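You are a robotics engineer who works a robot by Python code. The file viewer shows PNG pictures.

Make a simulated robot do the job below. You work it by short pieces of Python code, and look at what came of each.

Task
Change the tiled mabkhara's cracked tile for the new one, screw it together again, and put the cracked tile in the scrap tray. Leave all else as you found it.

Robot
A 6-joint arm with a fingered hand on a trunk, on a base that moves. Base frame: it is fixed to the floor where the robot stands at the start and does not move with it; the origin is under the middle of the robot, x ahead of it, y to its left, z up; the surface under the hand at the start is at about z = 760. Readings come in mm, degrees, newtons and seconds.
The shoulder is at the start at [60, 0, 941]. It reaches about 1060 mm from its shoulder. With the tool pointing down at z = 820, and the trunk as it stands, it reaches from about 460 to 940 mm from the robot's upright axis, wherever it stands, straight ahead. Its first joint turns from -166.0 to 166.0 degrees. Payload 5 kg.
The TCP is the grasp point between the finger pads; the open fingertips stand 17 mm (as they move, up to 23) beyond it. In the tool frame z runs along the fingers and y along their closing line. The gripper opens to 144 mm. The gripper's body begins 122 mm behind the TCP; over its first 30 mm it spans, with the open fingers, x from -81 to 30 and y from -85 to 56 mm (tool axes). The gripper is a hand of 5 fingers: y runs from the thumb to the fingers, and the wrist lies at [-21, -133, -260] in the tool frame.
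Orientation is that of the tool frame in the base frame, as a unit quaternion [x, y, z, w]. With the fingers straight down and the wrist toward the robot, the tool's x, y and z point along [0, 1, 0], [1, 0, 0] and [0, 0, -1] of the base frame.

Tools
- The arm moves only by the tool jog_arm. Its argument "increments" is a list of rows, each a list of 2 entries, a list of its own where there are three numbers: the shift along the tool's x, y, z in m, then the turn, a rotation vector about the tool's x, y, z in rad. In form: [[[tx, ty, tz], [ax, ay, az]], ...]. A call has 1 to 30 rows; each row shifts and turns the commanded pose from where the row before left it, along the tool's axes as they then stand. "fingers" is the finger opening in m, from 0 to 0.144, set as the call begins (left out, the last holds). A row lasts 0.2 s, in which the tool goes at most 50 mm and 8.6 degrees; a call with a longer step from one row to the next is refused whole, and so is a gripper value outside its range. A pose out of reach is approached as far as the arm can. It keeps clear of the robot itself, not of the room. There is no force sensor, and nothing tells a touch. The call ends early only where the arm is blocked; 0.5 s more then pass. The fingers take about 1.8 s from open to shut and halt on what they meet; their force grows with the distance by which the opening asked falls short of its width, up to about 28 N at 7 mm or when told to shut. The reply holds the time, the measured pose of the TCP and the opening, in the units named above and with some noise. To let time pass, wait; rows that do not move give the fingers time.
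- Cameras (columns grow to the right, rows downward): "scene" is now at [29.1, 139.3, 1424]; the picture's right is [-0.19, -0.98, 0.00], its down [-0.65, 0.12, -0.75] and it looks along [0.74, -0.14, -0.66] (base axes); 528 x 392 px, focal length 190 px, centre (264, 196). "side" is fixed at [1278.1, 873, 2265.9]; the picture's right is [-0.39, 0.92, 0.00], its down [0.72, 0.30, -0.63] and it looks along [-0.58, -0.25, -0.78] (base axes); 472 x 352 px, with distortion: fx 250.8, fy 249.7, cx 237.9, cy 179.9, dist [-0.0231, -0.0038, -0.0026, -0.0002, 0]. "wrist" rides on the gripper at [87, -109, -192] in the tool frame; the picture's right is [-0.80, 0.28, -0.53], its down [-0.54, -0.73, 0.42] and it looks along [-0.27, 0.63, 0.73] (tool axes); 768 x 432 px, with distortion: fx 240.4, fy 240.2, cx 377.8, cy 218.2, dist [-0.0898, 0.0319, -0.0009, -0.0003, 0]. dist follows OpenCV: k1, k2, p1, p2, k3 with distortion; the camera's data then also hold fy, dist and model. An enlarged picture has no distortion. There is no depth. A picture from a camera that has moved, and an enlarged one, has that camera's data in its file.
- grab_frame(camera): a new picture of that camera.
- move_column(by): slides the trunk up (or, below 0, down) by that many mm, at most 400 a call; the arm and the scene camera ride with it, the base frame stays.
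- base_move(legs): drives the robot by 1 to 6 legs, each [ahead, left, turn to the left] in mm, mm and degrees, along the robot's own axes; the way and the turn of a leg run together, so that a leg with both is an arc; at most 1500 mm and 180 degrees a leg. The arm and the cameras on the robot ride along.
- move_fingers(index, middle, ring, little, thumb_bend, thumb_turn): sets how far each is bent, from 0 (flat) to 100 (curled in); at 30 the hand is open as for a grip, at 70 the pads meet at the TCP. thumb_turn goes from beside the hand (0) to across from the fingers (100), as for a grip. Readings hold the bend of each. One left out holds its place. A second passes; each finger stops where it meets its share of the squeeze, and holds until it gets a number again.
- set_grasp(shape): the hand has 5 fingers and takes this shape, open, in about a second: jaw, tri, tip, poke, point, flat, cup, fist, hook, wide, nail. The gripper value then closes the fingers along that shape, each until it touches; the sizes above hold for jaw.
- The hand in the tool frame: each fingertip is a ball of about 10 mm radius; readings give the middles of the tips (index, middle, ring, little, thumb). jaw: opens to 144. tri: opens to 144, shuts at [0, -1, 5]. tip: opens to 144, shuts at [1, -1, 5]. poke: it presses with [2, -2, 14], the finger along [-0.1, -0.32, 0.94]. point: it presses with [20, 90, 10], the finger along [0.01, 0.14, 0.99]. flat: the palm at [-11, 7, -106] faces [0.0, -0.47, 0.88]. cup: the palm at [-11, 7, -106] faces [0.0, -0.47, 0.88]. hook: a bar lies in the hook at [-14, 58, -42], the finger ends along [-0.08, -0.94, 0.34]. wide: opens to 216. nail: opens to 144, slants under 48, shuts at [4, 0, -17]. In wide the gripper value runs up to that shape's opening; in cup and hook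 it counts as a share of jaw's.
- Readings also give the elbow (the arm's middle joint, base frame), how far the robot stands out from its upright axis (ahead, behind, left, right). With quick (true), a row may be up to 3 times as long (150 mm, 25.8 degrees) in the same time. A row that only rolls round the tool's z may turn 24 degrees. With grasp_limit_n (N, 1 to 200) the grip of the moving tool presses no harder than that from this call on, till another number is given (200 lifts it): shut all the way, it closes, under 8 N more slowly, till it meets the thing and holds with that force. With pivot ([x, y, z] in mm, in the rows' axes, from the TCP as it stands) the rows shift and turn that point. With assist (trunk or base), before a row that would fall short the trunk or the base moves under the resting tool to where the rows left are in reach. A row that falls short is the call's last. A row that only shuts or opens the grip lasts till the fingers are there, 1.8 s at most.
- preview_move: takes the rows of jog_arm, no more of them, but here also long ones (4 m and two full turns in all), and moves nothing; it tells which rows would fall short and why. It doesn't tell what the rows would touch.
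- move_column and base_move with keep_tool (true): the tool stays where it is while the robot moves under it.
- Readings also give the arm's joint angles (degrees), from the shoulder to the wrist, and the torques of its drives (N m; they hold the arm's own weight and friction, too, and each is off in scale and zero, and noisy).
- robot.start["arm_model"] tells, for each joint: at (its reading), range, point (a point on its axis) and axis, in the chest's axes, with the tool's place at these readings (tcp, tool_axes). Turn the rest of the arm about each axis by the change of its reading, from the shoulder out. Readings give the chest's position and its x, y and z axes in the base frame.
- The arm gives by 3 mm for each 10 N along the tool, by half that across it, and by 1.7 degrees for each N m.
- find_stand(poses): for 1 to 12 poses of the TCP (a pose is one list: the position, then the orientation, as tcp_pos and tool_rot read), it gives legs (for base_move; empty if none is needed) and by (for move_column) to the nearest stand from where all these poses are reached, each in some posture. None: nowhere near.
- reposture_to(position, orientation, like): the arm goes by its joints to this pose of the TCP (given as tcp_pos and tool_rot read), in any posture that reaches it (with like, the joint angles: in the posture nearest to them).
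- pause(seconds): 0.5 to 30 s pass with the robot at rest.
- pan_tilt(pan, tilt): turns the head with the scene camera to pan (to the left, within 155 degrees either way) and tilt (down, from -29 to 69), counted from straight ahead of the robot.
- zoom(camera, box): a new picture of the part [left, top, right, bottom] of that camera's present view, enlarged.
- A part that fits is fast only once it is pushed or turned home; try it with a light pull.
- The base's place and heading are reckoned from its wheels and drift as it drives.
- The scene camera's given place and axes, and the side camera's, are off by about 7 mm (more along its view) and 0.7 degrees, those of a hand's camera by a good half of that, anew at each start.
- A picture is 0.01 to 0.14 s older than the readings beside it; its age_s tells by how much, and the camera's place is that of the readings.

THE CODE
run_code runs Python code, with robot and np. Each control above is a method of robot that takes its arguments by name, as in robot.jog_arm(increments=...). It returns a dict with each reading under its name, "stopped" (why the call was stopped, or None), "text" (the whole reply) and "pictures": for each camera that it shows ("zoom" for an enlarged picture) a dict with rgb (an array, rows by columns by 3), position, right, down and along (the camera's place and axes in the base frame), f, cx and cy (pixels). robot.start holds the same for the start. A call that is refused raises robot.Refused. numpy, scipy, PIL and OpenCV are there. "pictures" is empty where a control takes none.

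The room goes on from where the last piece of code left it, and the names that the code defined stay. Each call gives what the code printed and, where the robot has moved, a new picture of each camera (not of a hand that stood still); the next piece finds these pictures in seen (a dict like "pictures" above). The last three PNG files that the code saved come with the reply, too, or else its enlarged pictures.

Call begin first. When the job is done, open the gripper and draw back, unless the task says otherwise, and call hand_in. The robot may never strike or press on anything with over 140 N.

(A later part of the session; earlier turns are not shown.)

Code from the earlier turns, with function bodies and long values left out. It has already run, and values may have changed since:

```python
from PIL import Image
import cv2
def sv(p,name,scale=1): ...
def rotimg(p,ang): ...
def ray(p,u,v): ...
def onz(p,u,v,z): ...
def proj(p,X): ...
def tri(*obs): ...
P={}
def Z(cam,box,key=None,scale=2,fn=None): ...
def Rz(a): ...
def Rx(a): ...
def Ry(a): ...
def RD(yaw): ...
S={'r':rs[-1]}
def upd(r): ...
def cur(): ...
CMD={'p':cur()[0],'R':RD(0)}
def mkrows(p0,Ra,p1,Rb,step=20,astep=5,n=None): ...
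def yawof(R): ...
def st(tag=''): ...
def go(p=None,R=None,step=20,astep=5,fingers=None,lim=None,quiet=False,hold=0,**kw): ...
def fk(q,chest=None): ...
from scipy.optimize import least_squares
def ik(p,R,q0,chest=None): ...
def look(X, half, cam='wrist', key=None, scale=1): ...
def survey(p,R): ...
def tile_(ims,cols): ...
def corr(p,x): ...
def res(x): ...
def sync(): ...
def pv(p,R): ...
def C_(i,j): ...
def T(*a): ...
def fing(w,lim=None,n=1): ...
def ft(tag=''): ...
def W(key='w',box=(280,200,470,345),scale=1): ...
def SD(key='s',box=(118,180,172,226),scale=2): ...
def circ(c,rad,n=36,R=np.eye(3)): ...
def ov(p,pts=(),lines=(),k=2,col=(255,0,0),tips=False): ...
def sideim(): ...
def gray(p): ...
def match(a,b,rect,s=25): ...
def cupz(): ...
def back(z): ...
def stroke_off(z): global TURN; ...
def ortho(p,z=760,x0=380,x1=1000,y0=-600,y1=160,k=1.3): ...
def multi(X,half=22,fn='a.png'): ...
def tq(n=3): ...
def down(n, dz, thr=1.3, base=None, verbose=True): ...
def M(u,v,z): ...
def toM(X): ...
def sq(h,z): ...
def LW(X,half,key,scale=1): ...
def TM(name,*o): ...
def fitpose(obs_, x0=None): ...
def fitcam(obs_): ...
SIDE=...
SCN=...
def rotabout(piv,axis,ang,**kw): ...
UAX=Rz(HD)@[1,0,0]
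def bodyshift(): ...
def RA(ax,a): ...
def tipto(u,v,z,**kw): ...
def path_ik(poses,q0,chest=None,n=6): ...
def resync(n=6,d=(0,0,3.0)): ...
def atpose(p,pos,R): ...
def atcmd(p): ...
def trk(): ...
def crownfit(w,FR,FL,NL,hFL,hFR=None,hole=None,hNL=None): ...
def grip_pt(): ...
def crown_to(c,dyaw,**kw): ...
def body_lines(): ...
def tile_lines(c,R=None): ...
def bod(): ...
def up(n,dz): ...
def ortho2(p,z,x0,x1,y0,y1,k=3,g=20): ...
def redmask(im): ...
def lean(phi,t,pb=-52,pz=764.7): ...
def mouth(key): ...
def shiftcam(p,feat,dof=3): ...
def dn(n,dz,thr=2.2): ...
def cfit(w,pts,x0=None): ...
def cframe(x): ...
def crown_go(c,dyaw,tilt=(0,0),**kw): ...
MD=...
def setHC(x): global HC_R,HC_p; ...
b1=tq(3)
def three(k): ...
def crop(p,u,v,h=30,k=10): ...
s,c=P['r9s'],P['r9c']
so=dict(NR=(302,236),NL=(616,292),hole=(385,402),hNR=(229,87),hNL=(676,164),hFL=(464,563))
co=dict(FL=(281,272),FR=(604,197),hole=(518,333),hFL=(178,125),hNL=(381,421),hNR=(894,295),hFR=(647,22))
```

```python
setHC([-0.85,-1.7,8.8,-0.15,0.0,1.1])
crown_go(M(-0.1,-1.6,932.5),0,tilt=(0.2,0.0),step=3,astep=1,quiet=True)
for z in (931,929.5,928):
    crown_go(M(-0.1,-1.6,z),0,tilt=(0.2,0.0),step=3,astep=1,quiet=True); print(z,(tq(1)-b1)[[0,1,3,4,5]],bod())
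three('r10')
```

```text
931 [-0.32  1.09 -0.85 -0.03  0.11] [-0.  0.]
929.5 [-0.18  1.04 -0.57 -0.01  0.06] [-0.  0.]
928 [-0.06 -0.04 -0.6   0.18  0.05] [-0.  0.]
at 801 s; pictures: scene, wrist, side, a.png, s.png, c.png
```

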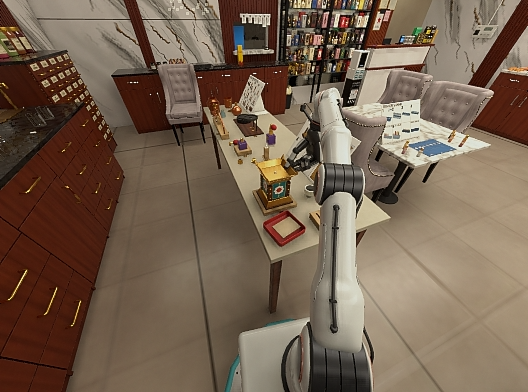

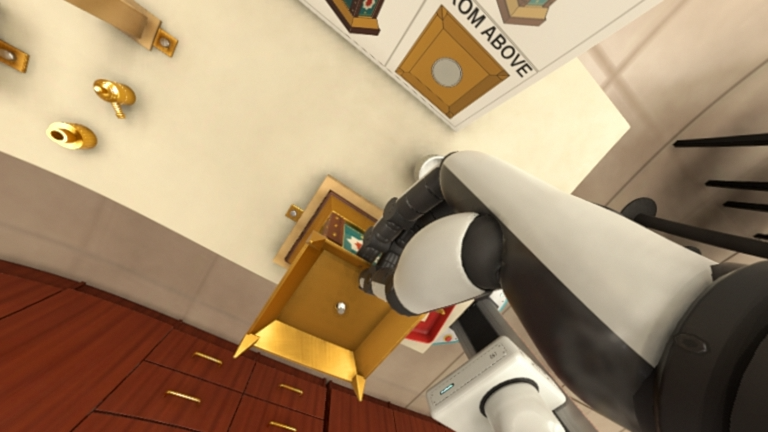

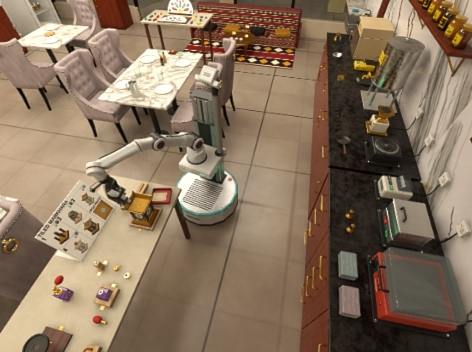

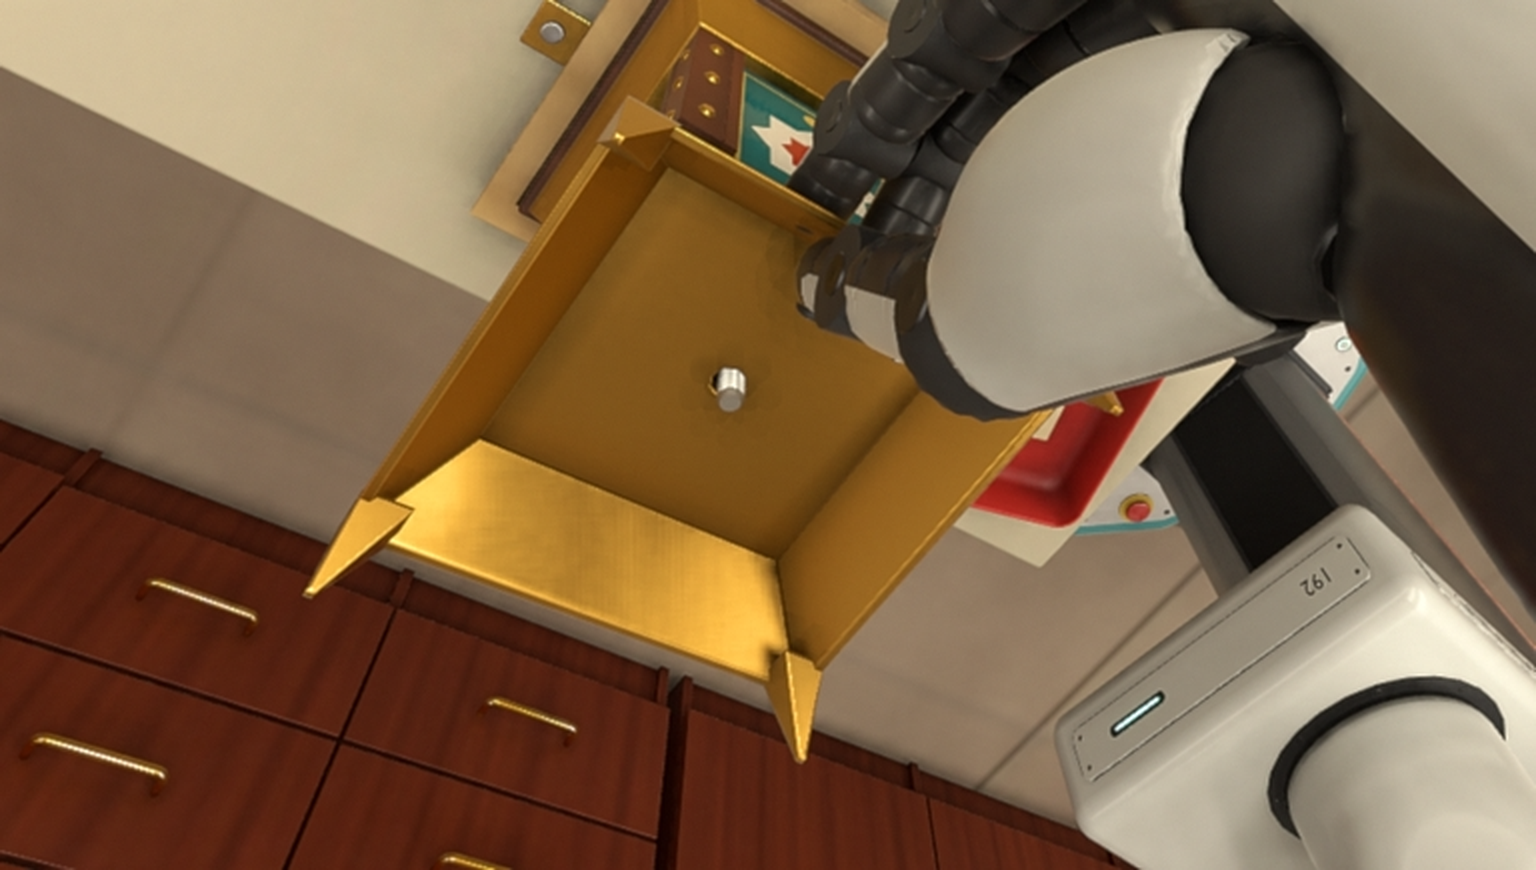

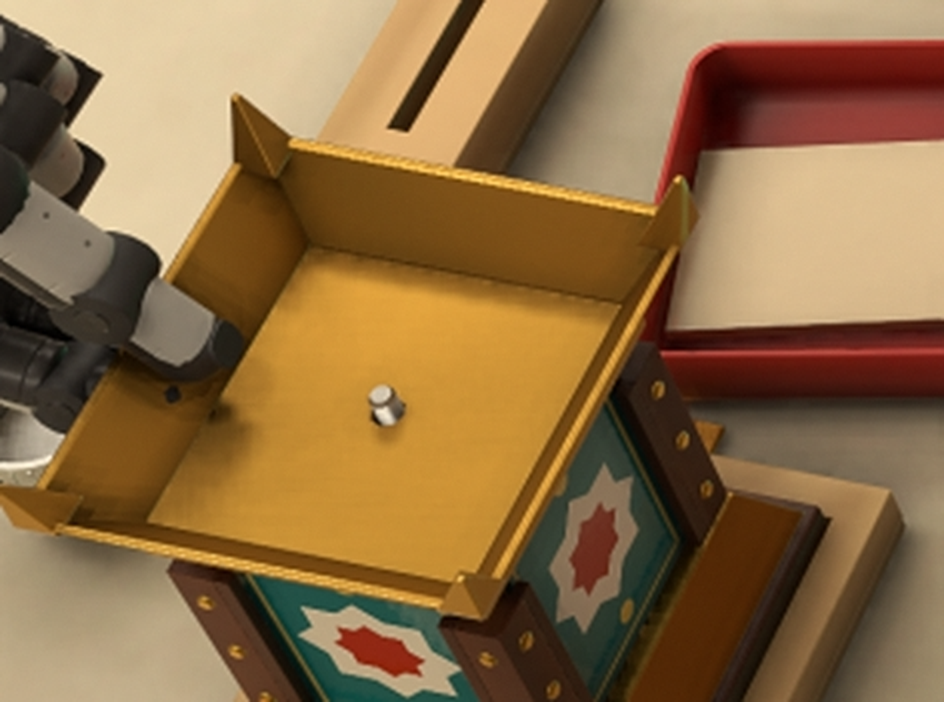

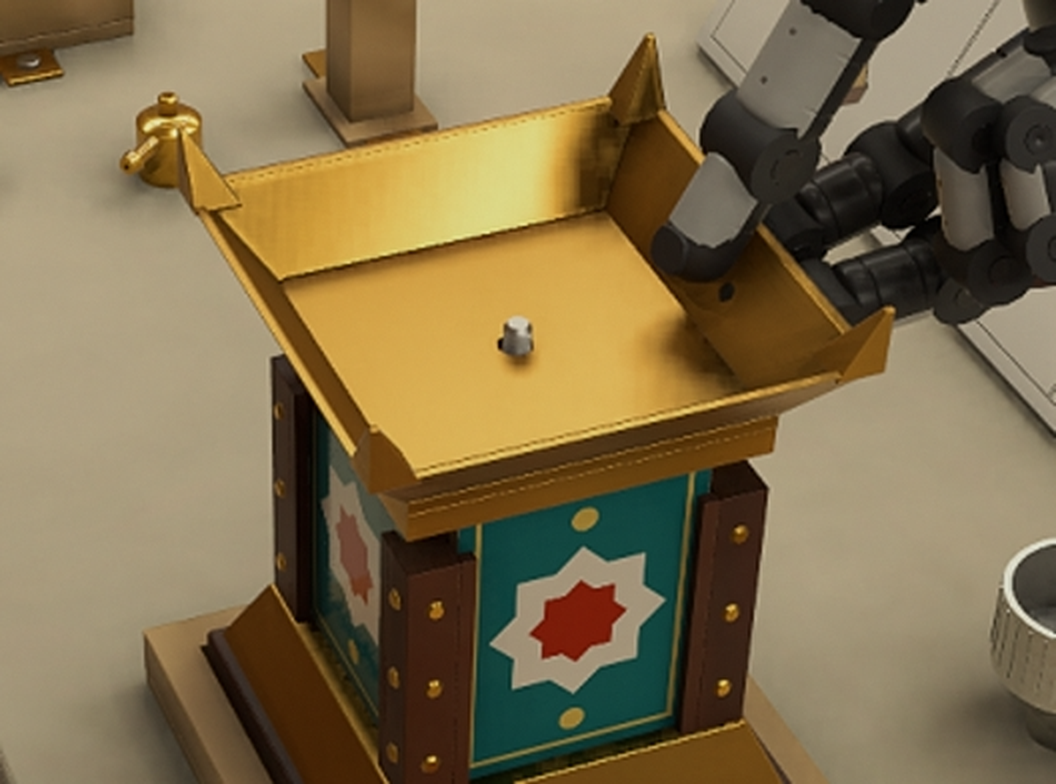

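```python
for z in (926.5,925,924,923,922.3):
    crown_go(M(-0.5,-2.0,z),0,tilt=(0.0,0.6),step=3,astep=1,quiet=True); d=tq(2)-b1; print(z,d[[0,1,3,4,5]],bod())
    if d[1]>3: break
three('r11')
```

```text
926.5 [-0.53  0.65 -0.71  0.07  0.04] [-0.  0.]
925 [-0.12  0.24 -0.58  0.07 -0.01] [-0.  0.]
924 [-0.26  0.12 -0.33  0.04 -0.  ] [-0.1  0.2]
923 [-0.16  0.45 -0.6   0.04  0.05] [-0.1  0.2]
922.3 [ 0.04  1.1  -0.54 -0.14 -0.12] [-0.   0.1]
at 806 s; pictures: scene, wrist, side, a.png, s.png, c.png
```

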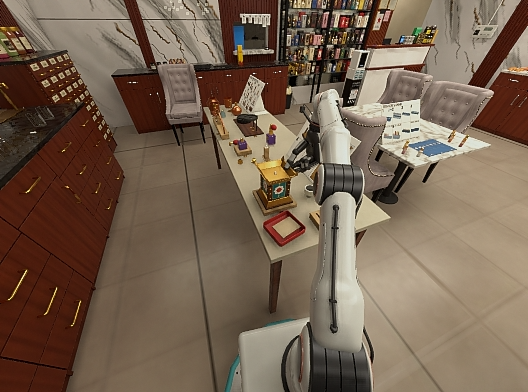

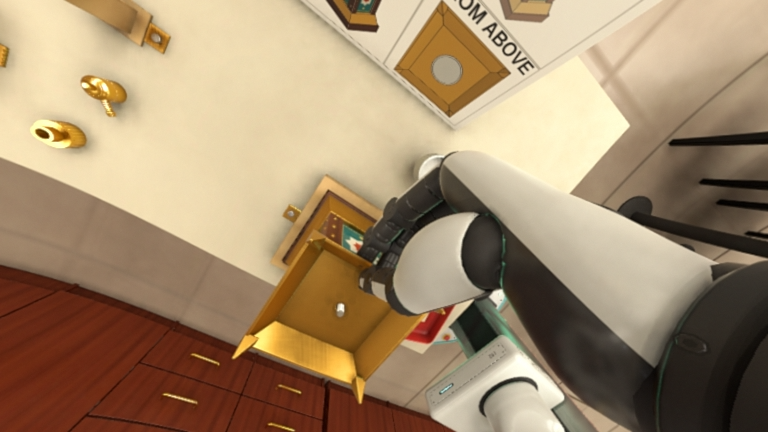

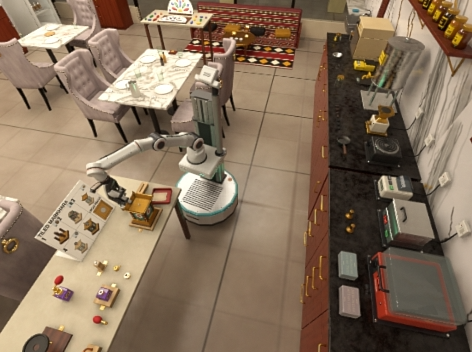

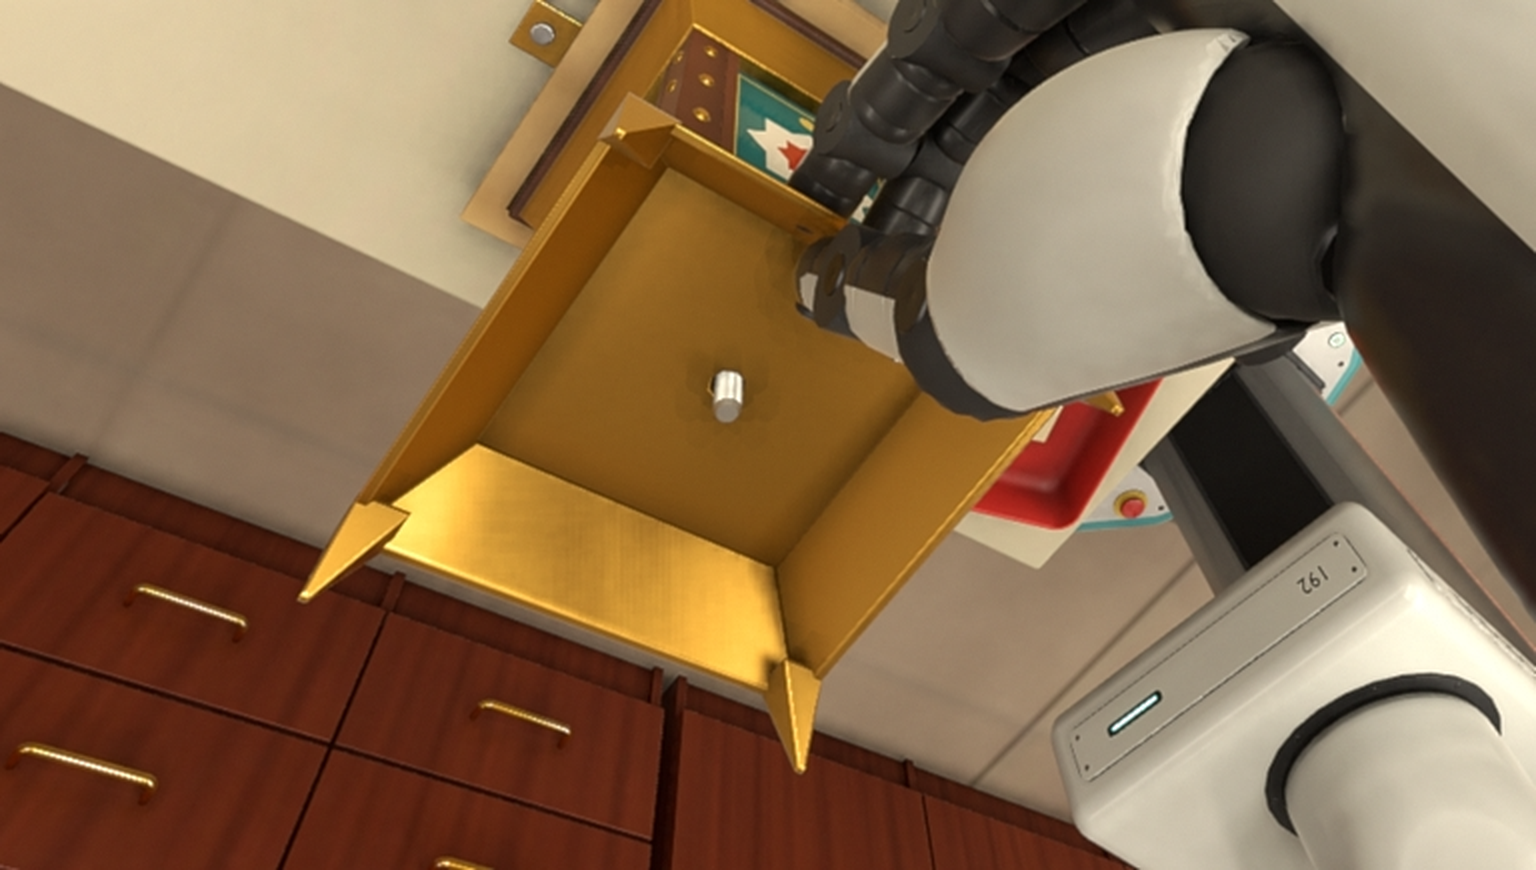

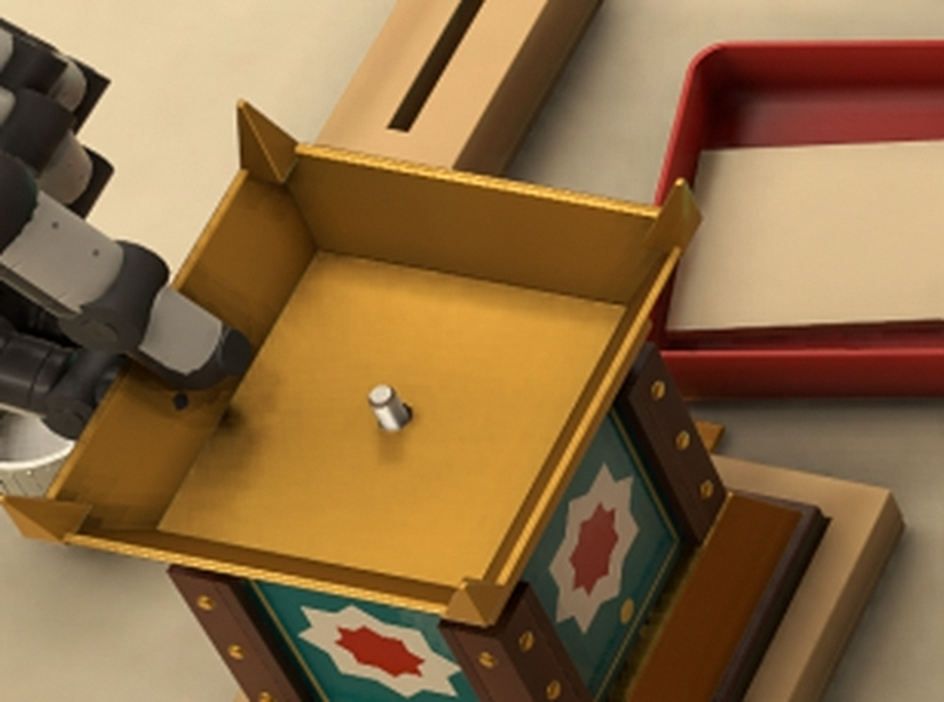

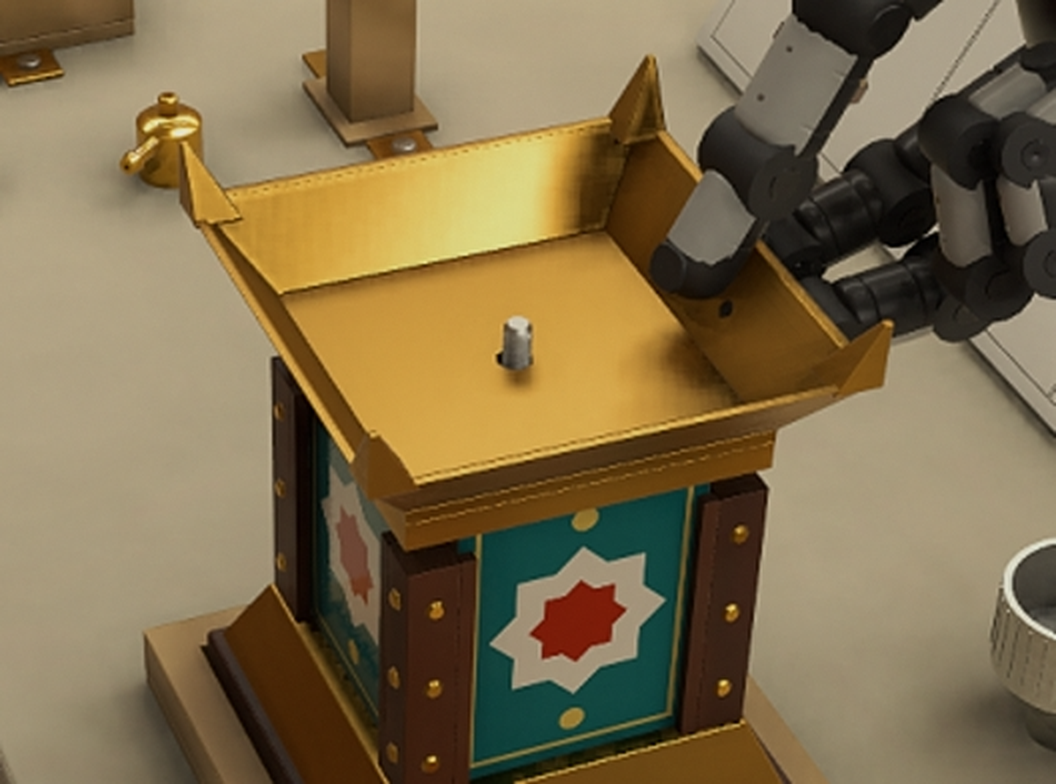

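```python
print(np.degrees(np.arccos(-CMD['R'][2,2])),toM(CMD['p']))
b2=tq(2); ok=True
for i in range(6):
    rotabout(grip_pt(),UAX,-2,quiet=True); d=tq(1)-b2; a=bod(); print(toM(CMD['p']),d[[0,1,3,4,5]],a)
    if np.abs(a).max()>1.2: ok=False; break
three('r12')
```

```text
52.22556093670229 [  0.91 -66.1  934.96]
[  0.91 -65.99 935.05] [-0.07  0.06  0.26 -0.07 -0.21] [-0.   0.1]
[  0.91 -65.87 935.13] [-0.27  0.95  0.28 -0.34 -0.23] [-0.   0.1]
[  0.91 -65.75 935.21] [ 0.02  1.22  0.83 -0.47 -0.52] [-0.   0.1]
[  0.91 -65.62 935.28] [ 0.24  1.71  0.56 -0.87 -0.67] [-0.   0.1]
[  0.91 -65.5  935.35] [-0.28  3.21  0.87 -0.76 -0.85] [-0.   0.1]
[  0.91 -65.37 935.42] [-0.67  3.09  0.38 -1.01 -0.7 ] [-0.   0.1]
at 810 s; pictures: scene, wrist, side, a.png, s.png, c.png
```

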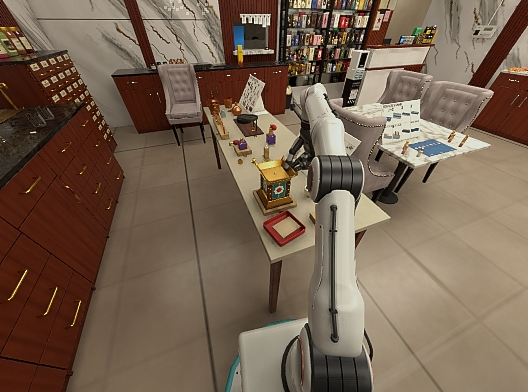

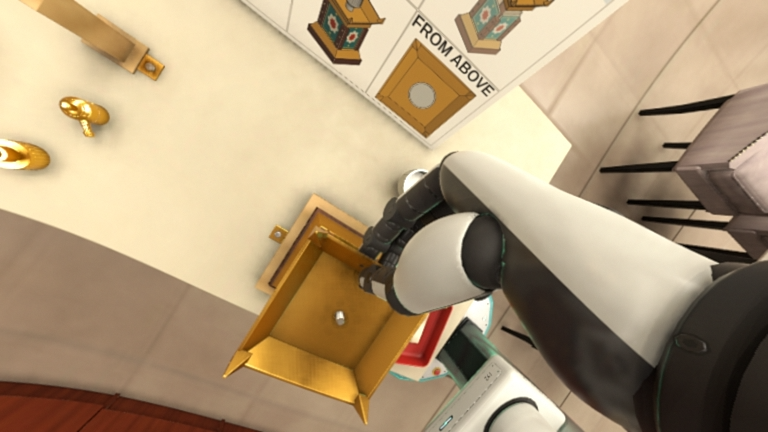

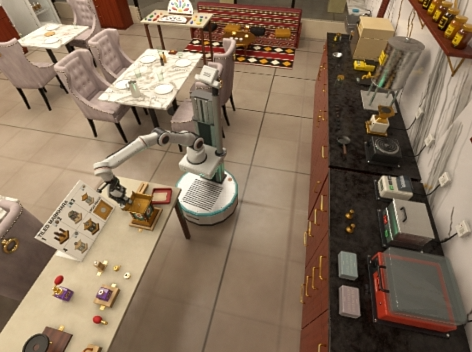

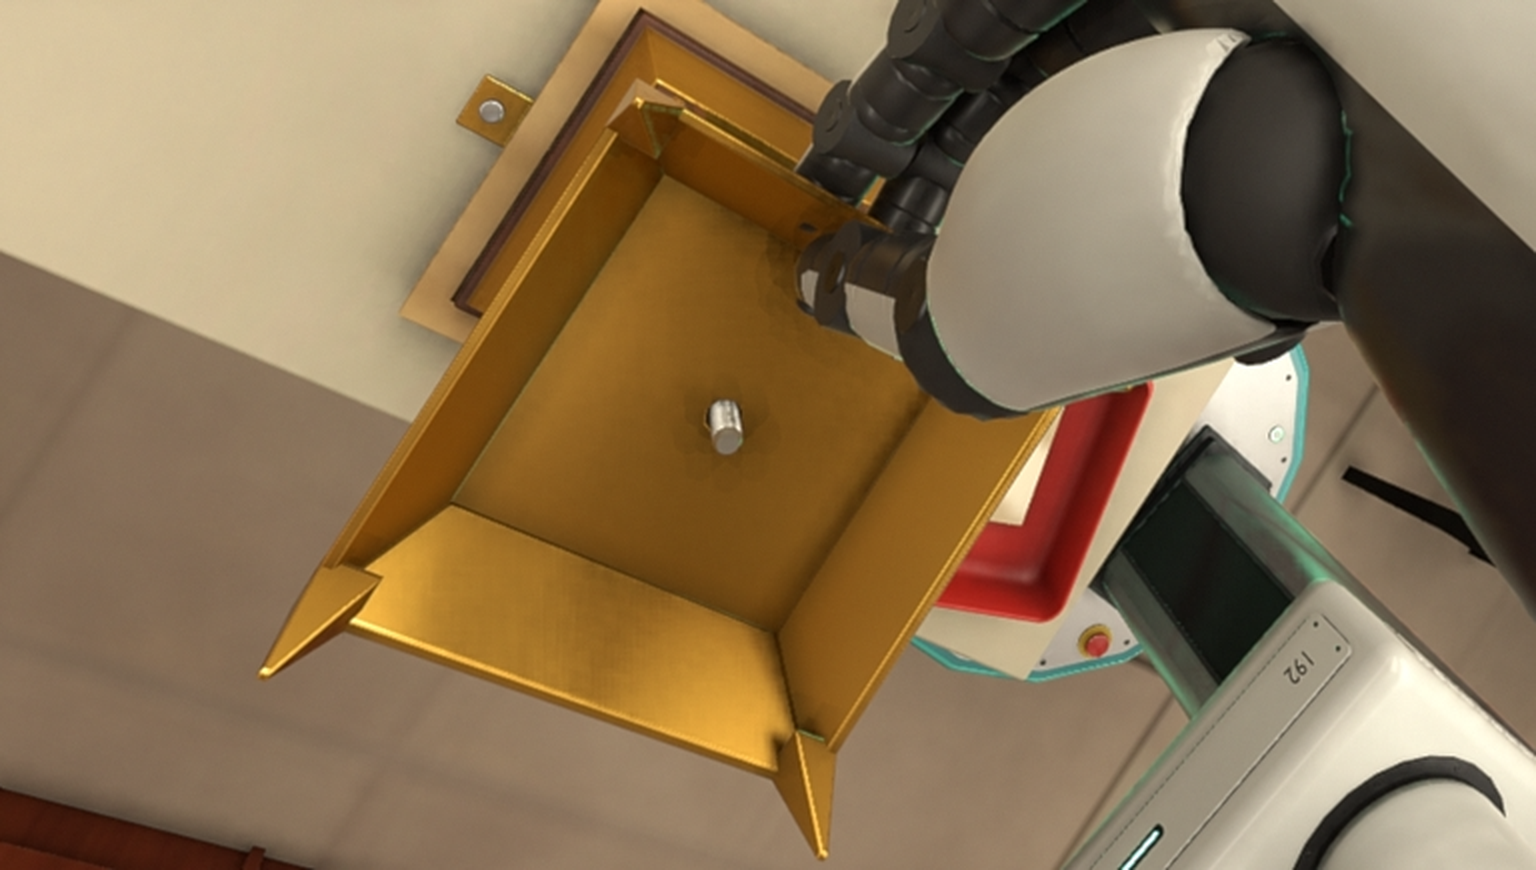

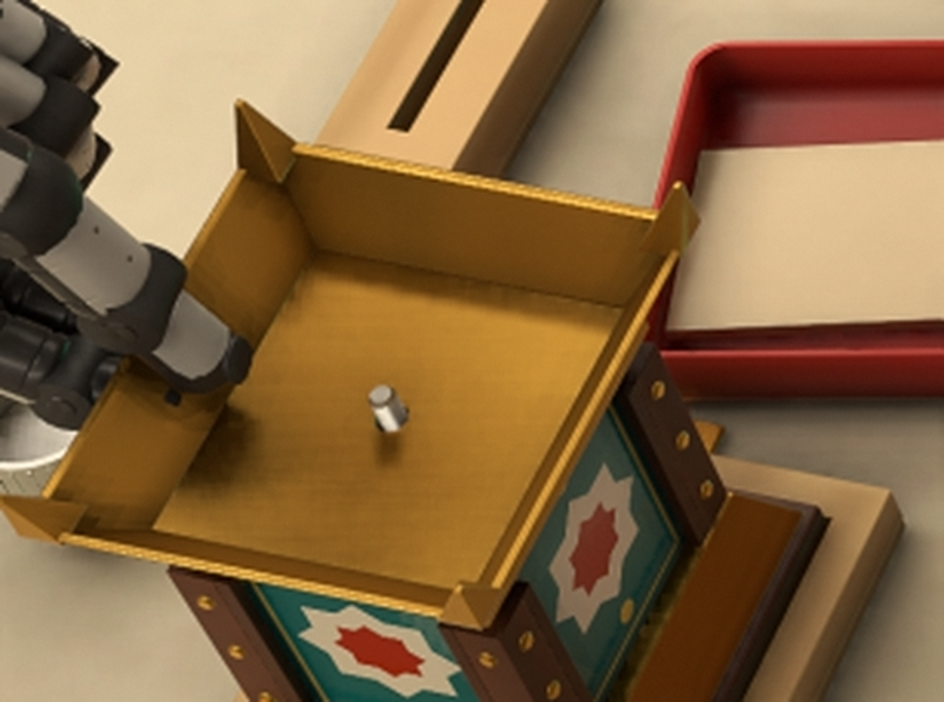

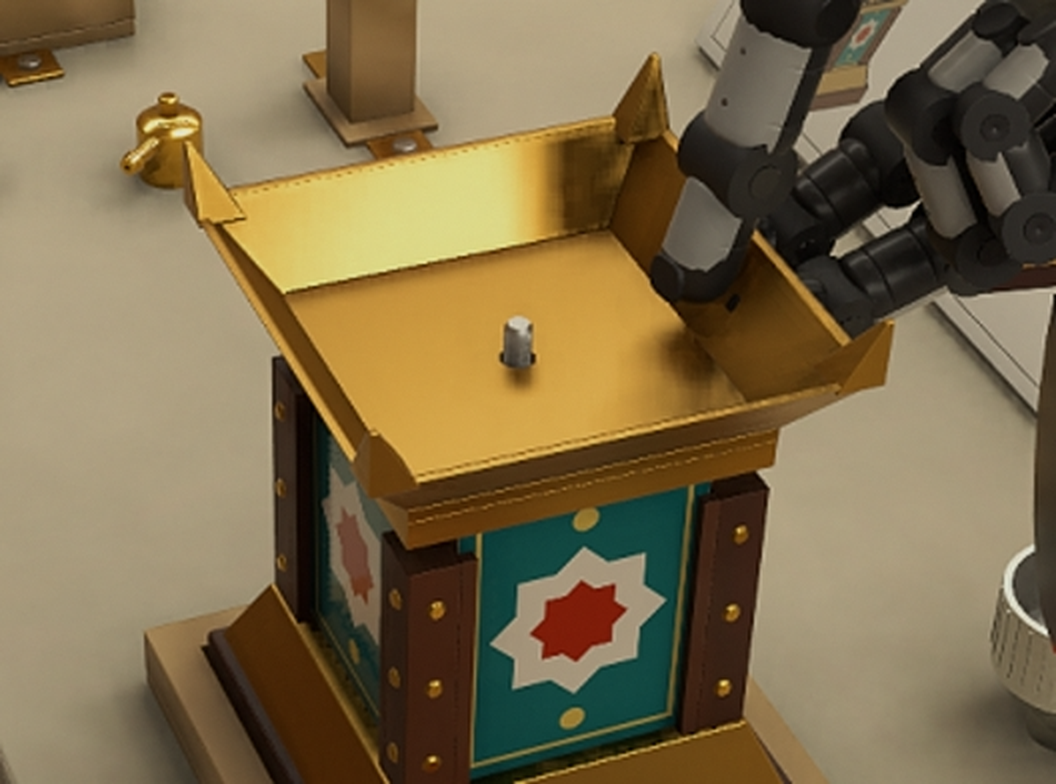

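```python
for w_ in (6,11,17,24):
    fing(w_); print(w_,S['r']['width'],bod())
zt=CMD['R'][:,2].copy(); p0=CMD['p'].copy()
for s_ in (5,12,25,45):
    go(p0-s_*zt,step=5,quiet=True); print(s_,bod())
go(CMD['p']+[0,0,70])
P['s_crown2']=SD('s'); P['c_crown2']=corr(Z('scene',(252,152,300,200),None,2),SCN); sv(P['c_crown2'],'c.png')
for nm,rect in dict(hNL=(565,205,615,275),hFL=(410,490,470,535),stud=(360,350,410,400),body=(225,500,330,680)).items():
    print(nm,match(P['s_crown_grip'] if nm=='stud' else P['s_init'],P['s_crown2'],rect,s=15))
print('hFR',match(P['s_init'],P['s_crown2'],(105,425,180,475),s=15))
```

```text
6 4.7 [-0.   0.2]
11 9.8 [-0.   0.2]
17 16.2 [-0.   0.1]
24 21.9 [-0.   0.1]
5 [-0.   0.2]
12 [-0.   0.2]
25 [-0.1  0.2]
45 [-0.1  0.2]
 t 817.5 p [ 726.2 -136.1  995.9] yaw -82.6 dP [  0.79   0.82 -43.88] dR [ 0.15 -0.52 -0.13] w 22.0 tq [0.11, -37.09, -0.22, -14.06, -0.22, 0.07, 0.07] stop None
hNL (array([-3.43, -0.08], dtype=float32), 0.8454923629760742)
hFL (array([-2.6, -0.5], dtype=float32), 0.8041247129440308)
stud (array([-0.48, -0.55], dtype=float32), 0.5616801977157593)
body (array([-0.41, -0.82], dtype=float32), 0.9873768091201782)
hFR (array([-1.39, -1.64], dtype=float32), 0.9077510833740234)
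at 818 s; pictures: scene, wrist, side, s.png, c.png
```

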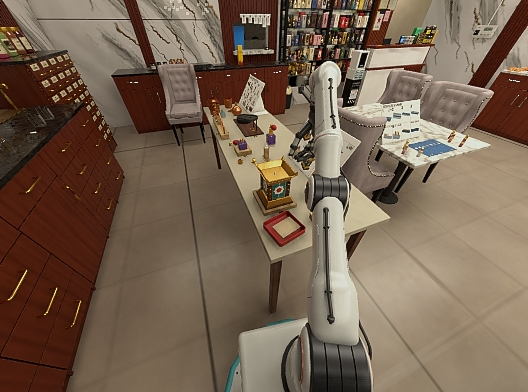

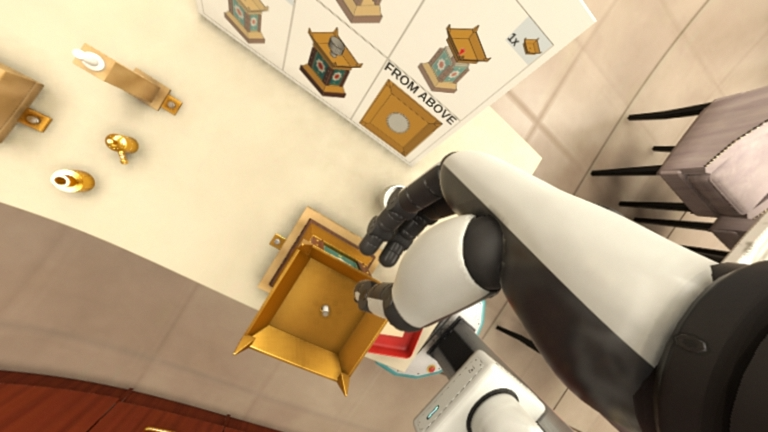

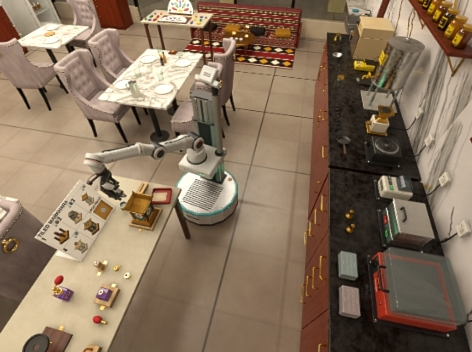

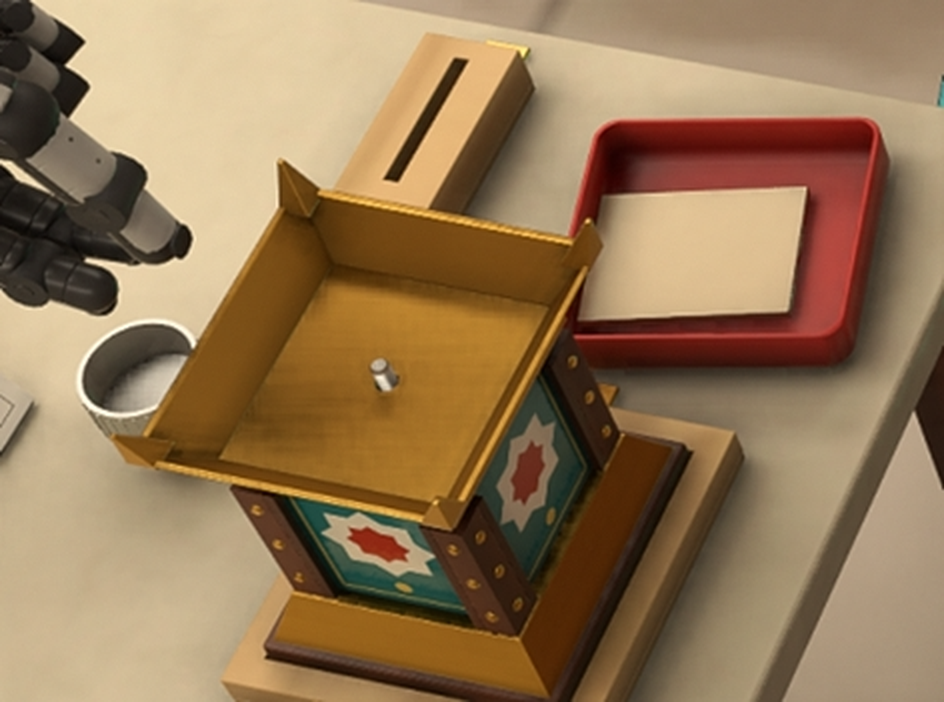

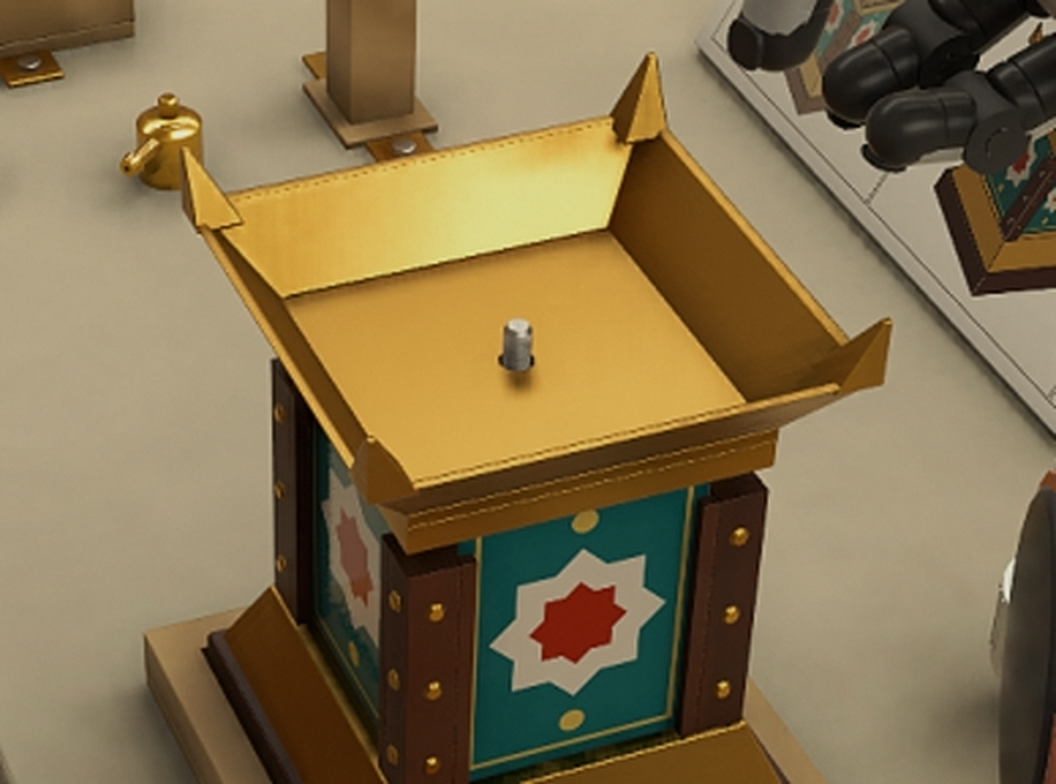

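```python
CMD['p'],CMD['R']=cur()
print(pv([690,-110,1005],RD(-70)))
go([690,-110,1005],RD(-70))
print(pv([690,-130,1010],RD(25)))
go([690,-130,1010],RD(25),fingers=76)
resync(6)
go([700,-225,930],RD(25)) if False else None
print(S['r']['text'][:900])
```

```text
every row is in reach
fingertips at the last pose, as now bent (base frame): [[709.0, -126.0, 999.0], [686.0, -135.0, 1000.0], [653.0, -112.0, 1084.0], [637.0, -117.0, 1093.0], [681.0, -89.0, 1001.0]]
 t 821.0 p [ 688.5 -110.  1006.2] yaw -69.7 dP [-1.5  0.   1.2] dR [0.19 0.27 0.28] w 22.6 tq [0.81, -27.11, -0.49, -16.67, -2.29, -1.36, 0.1] stop None
every row is in reach
fingertips at the last pose, as now bent (base frame): [[704.0, -109.0, 1004.0], [714.0, -131.0, 1005.0], [695.0, -166.0, 1089.0], [701.0, -182.0, 1098.0], [669.0, -141.0, 1006.0]]
 t 825.4 p [ 688.7 -131.2 1010. ] yaw 25.0 dP [-1.3 -1.2  0. ] dR [-0.16 -0.04  0.  ] w 74.4 tq [0.22, -27.47, -0.1, -17.31, 1.66, -0.48, 0.19] stop None
resync [-0.78  0.13  1.28] [0.61 0.5  0.82] [-0.01  0.03  0.  ]
time_s: 829.2
tcp_pos: [689.2, -128.8, 1012.5]
tool_rot: [0.537, 0.843, 0.0, 0.0]
width: 74.4
shape: tri
bend: [49.0, 49.0, 95.0, 96.0, 50.0, 100.0]
fingertips: [[13.6, 48.2, 5.7], [-12.3, 48.3, 6.1], [-35.6, -9.9, -78.9], [-52.8, -10.8, -87.8], [0.0, -48.4, 4.2]]
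joint angles: [21.7, 17.4, 0.0, 77.3, 9.8, 72.4, -75.7]
joint torques: [-0.3, -27.75, -0.14, -16.9, 1.85, -0.55, 0.11]
elbow: [192.0, -52.0, 1266.6]
joints allow a turn about the tool's z of: [140.0, -60.0]
trunk travel left (down, up): [-350.0, 240.0]
robot x, y, heading: [-3.4, -2.1, -0.1]
stands out: [786.0, 319.0, 319.0, 319.0]
chest position: [0.6, 0.9, 941.2]
chest axes: [[1.0, 0.0, -0.0011], [0.0, 1.0, 0.0001], [0.0011, -0.0001, 1.0]]
head pan, tilt: [-10.9, 41.4]
at 829 s; pictures: scene, wrist, side
```

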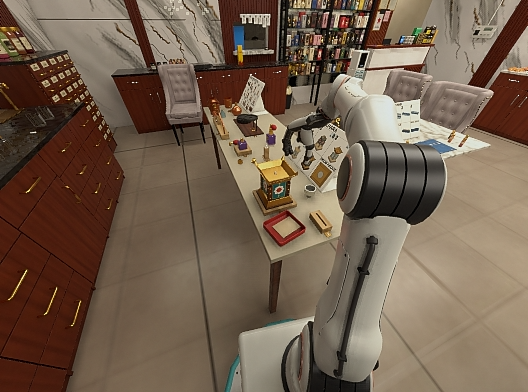

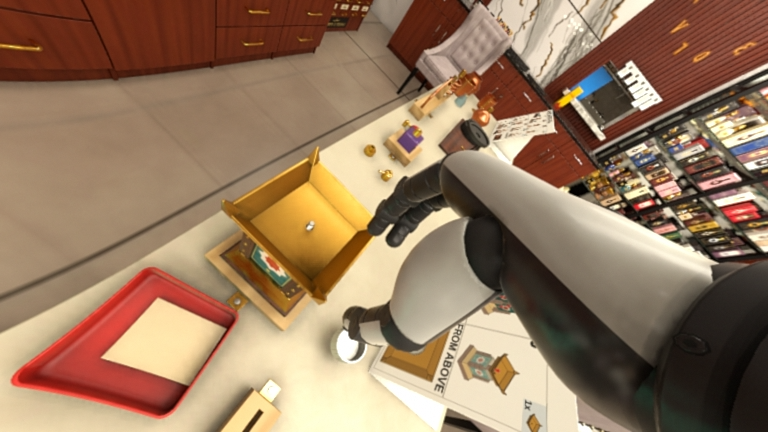

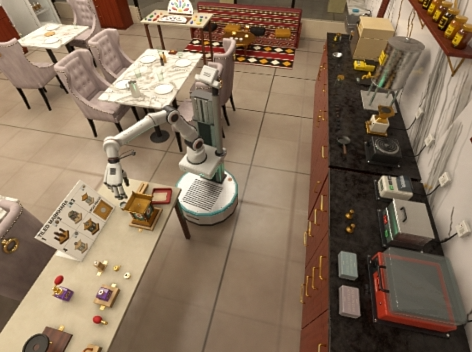

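```python
go([700,-225.5,1010],RD(25),quiet=True)
go([700,-225.5,840],RD(25),step=15)
resync(6)
go([700,-225.5,830],RD(25))
P['u1']=atcmd(W(None,(325,225,415,335),2)); sv(P['u1'],'a.png')
sv(P['cup_rel'],'b.png'); print(P['cup_rel'].get('tcp'),P['cup_rel']['rgb'].shape,P['cup_rel']['f'],P['cup_rel']['cx'],P['cup_rel']['cy'])
P['u1s']=corr(Z('side',(112,194,136,216),None,2),SIDE); sv(P['u1s'],'s.png')
```

```text
t 833.5 p [ 699.7 -226.3  838.4] yaw 25.1 dP [-0.3 -0.8 -1.6] dR [-0.1   0.06  0.07] w 74.4 tq [0.06, -32.49, -0.18, -15.85, 1.91, 0.06, 0.1] stop None
resync [-0.03  0.15 -1.08] [0.53 0.4  0.34] [0.   0.   0.07]
 t 837.3 p [ 700.  -226.3  829.6] yaw 25.1 dP [ 0.  -0.8 -0.4] dR [0.   0.   0.07] w 74.4 tq [0.39, -32.7, -0.52, -15.63, 1.94, 0.1, 0.05] stop None
[ 700.1 -225.8  800.8] (435, 768, 3) 696.2 392.2 53.3
at 837 s; pictures: scene, wrist, side, a.png, b.png, s.png
```

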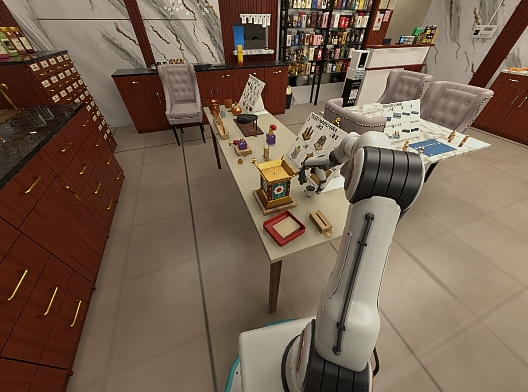

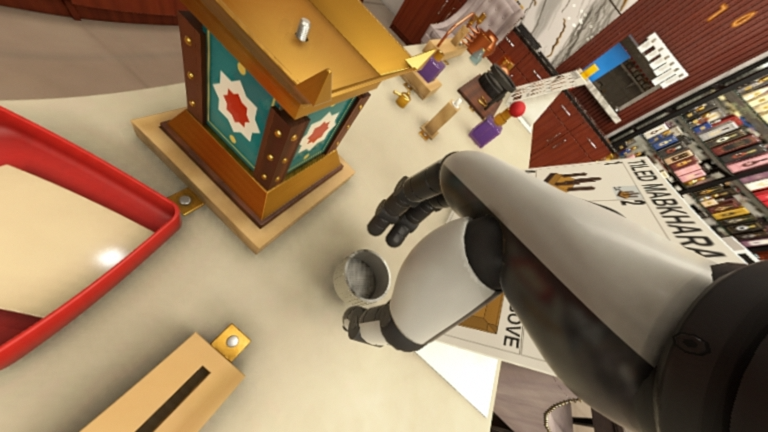

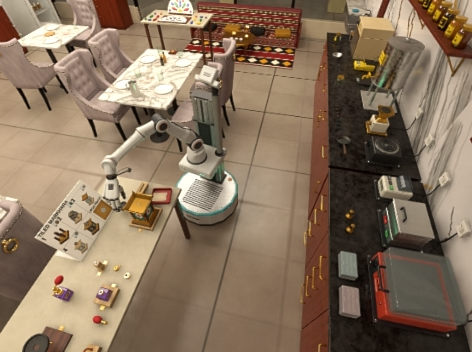

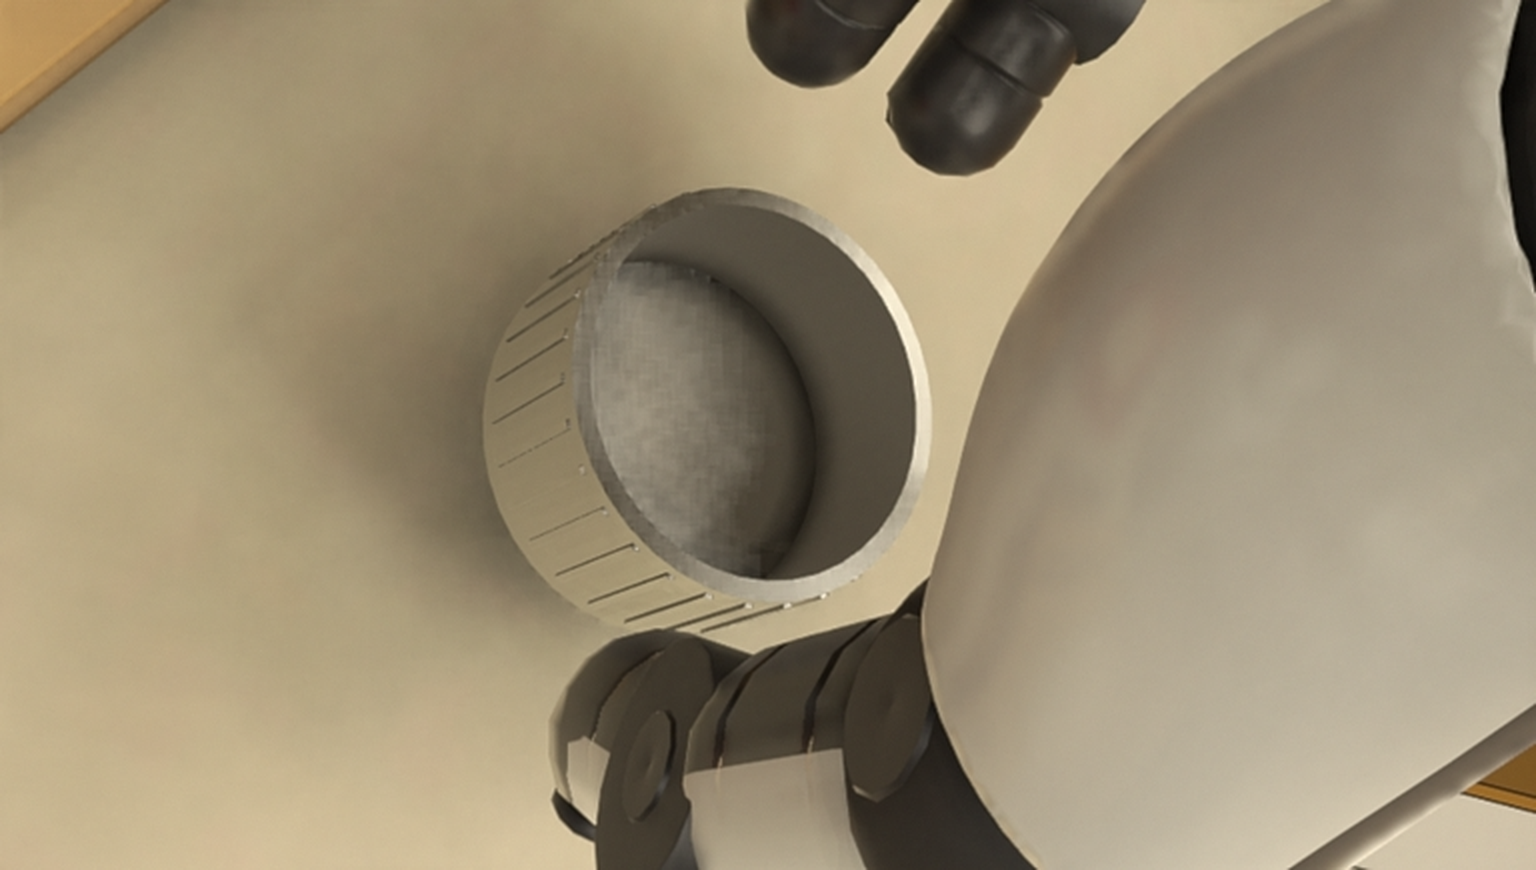

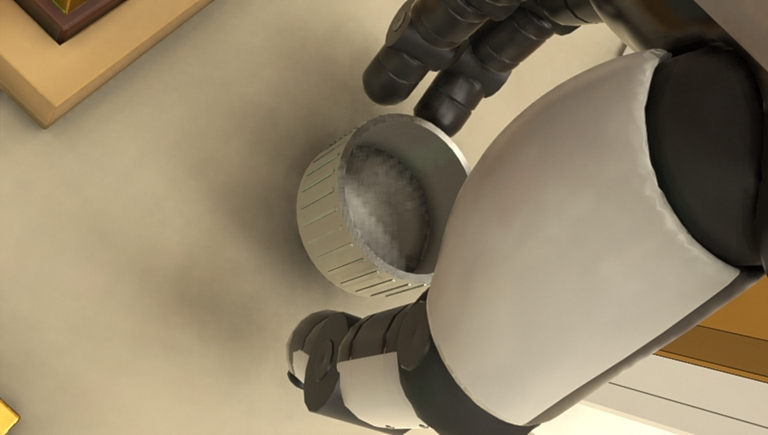

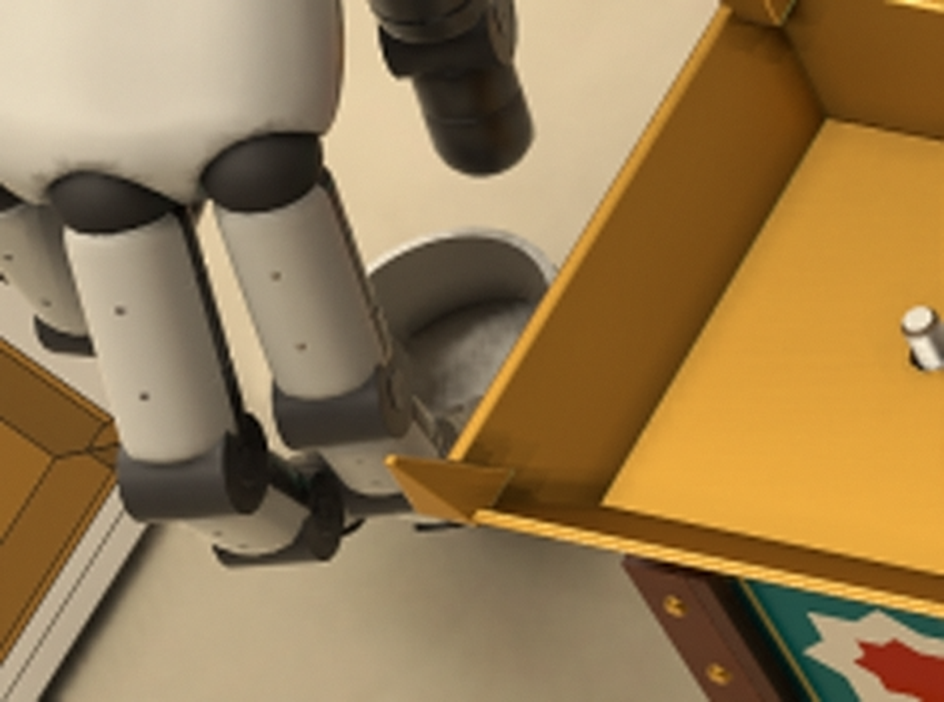

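```python
def rimfit(p,px,x0,r=27,fixz=None):
    def f(x):
        z=x[2] if fixz is None else fixz
        return [np.linalg.norm(onz(p,u,v,z)[:2]-x[:2])-r for u,v in px]
    s=least_squares(f,x0); return s.x,np.round(s.fun,2)
px=[(728,187),(932,410),(775,600),(572,360),(850,238),(905,315),(900,530),(690,577),(610,500),(600,258)]
xc,e=rimfit(P['u1'],px,[700,-225,812]); print(xc,e)
print(rimfit(P['u1'],px,[700,-225,812],fixz=812.5))
Image.fromarray(ov(P['u1'],lines=[circ(xc,27,48),circ(xc-[0,0,25],27,48)],k=1)).save('a.png')
for k in ('cup_grip0','cup_free'):
    print(k,P[k].get('tcp'),P[k]['rgb'].shape); sv(P[k],k+'.png')
```

```text
[ 700.52 -228.1   814.79] [-0.    0.31 -0.05 -0.07 -0.05 -0.26 -0.01 -0.05  0.02  0.15]
(array([ 701.98, -228.5 ,  812.  ]), array([0.32, 0.61, 0.22, 0.23, 0.27, 0.04, 0.27, 0.23, 0.31, 0.47]))
cup_grip0 [707.4 -44.7 967.7] (435, 768, 3)
cup_free [707.8 -45.7 971.9] (435, 768, 3)
at 837 s; pictures: a.png, cup_grip0.png, cup_free.png
```

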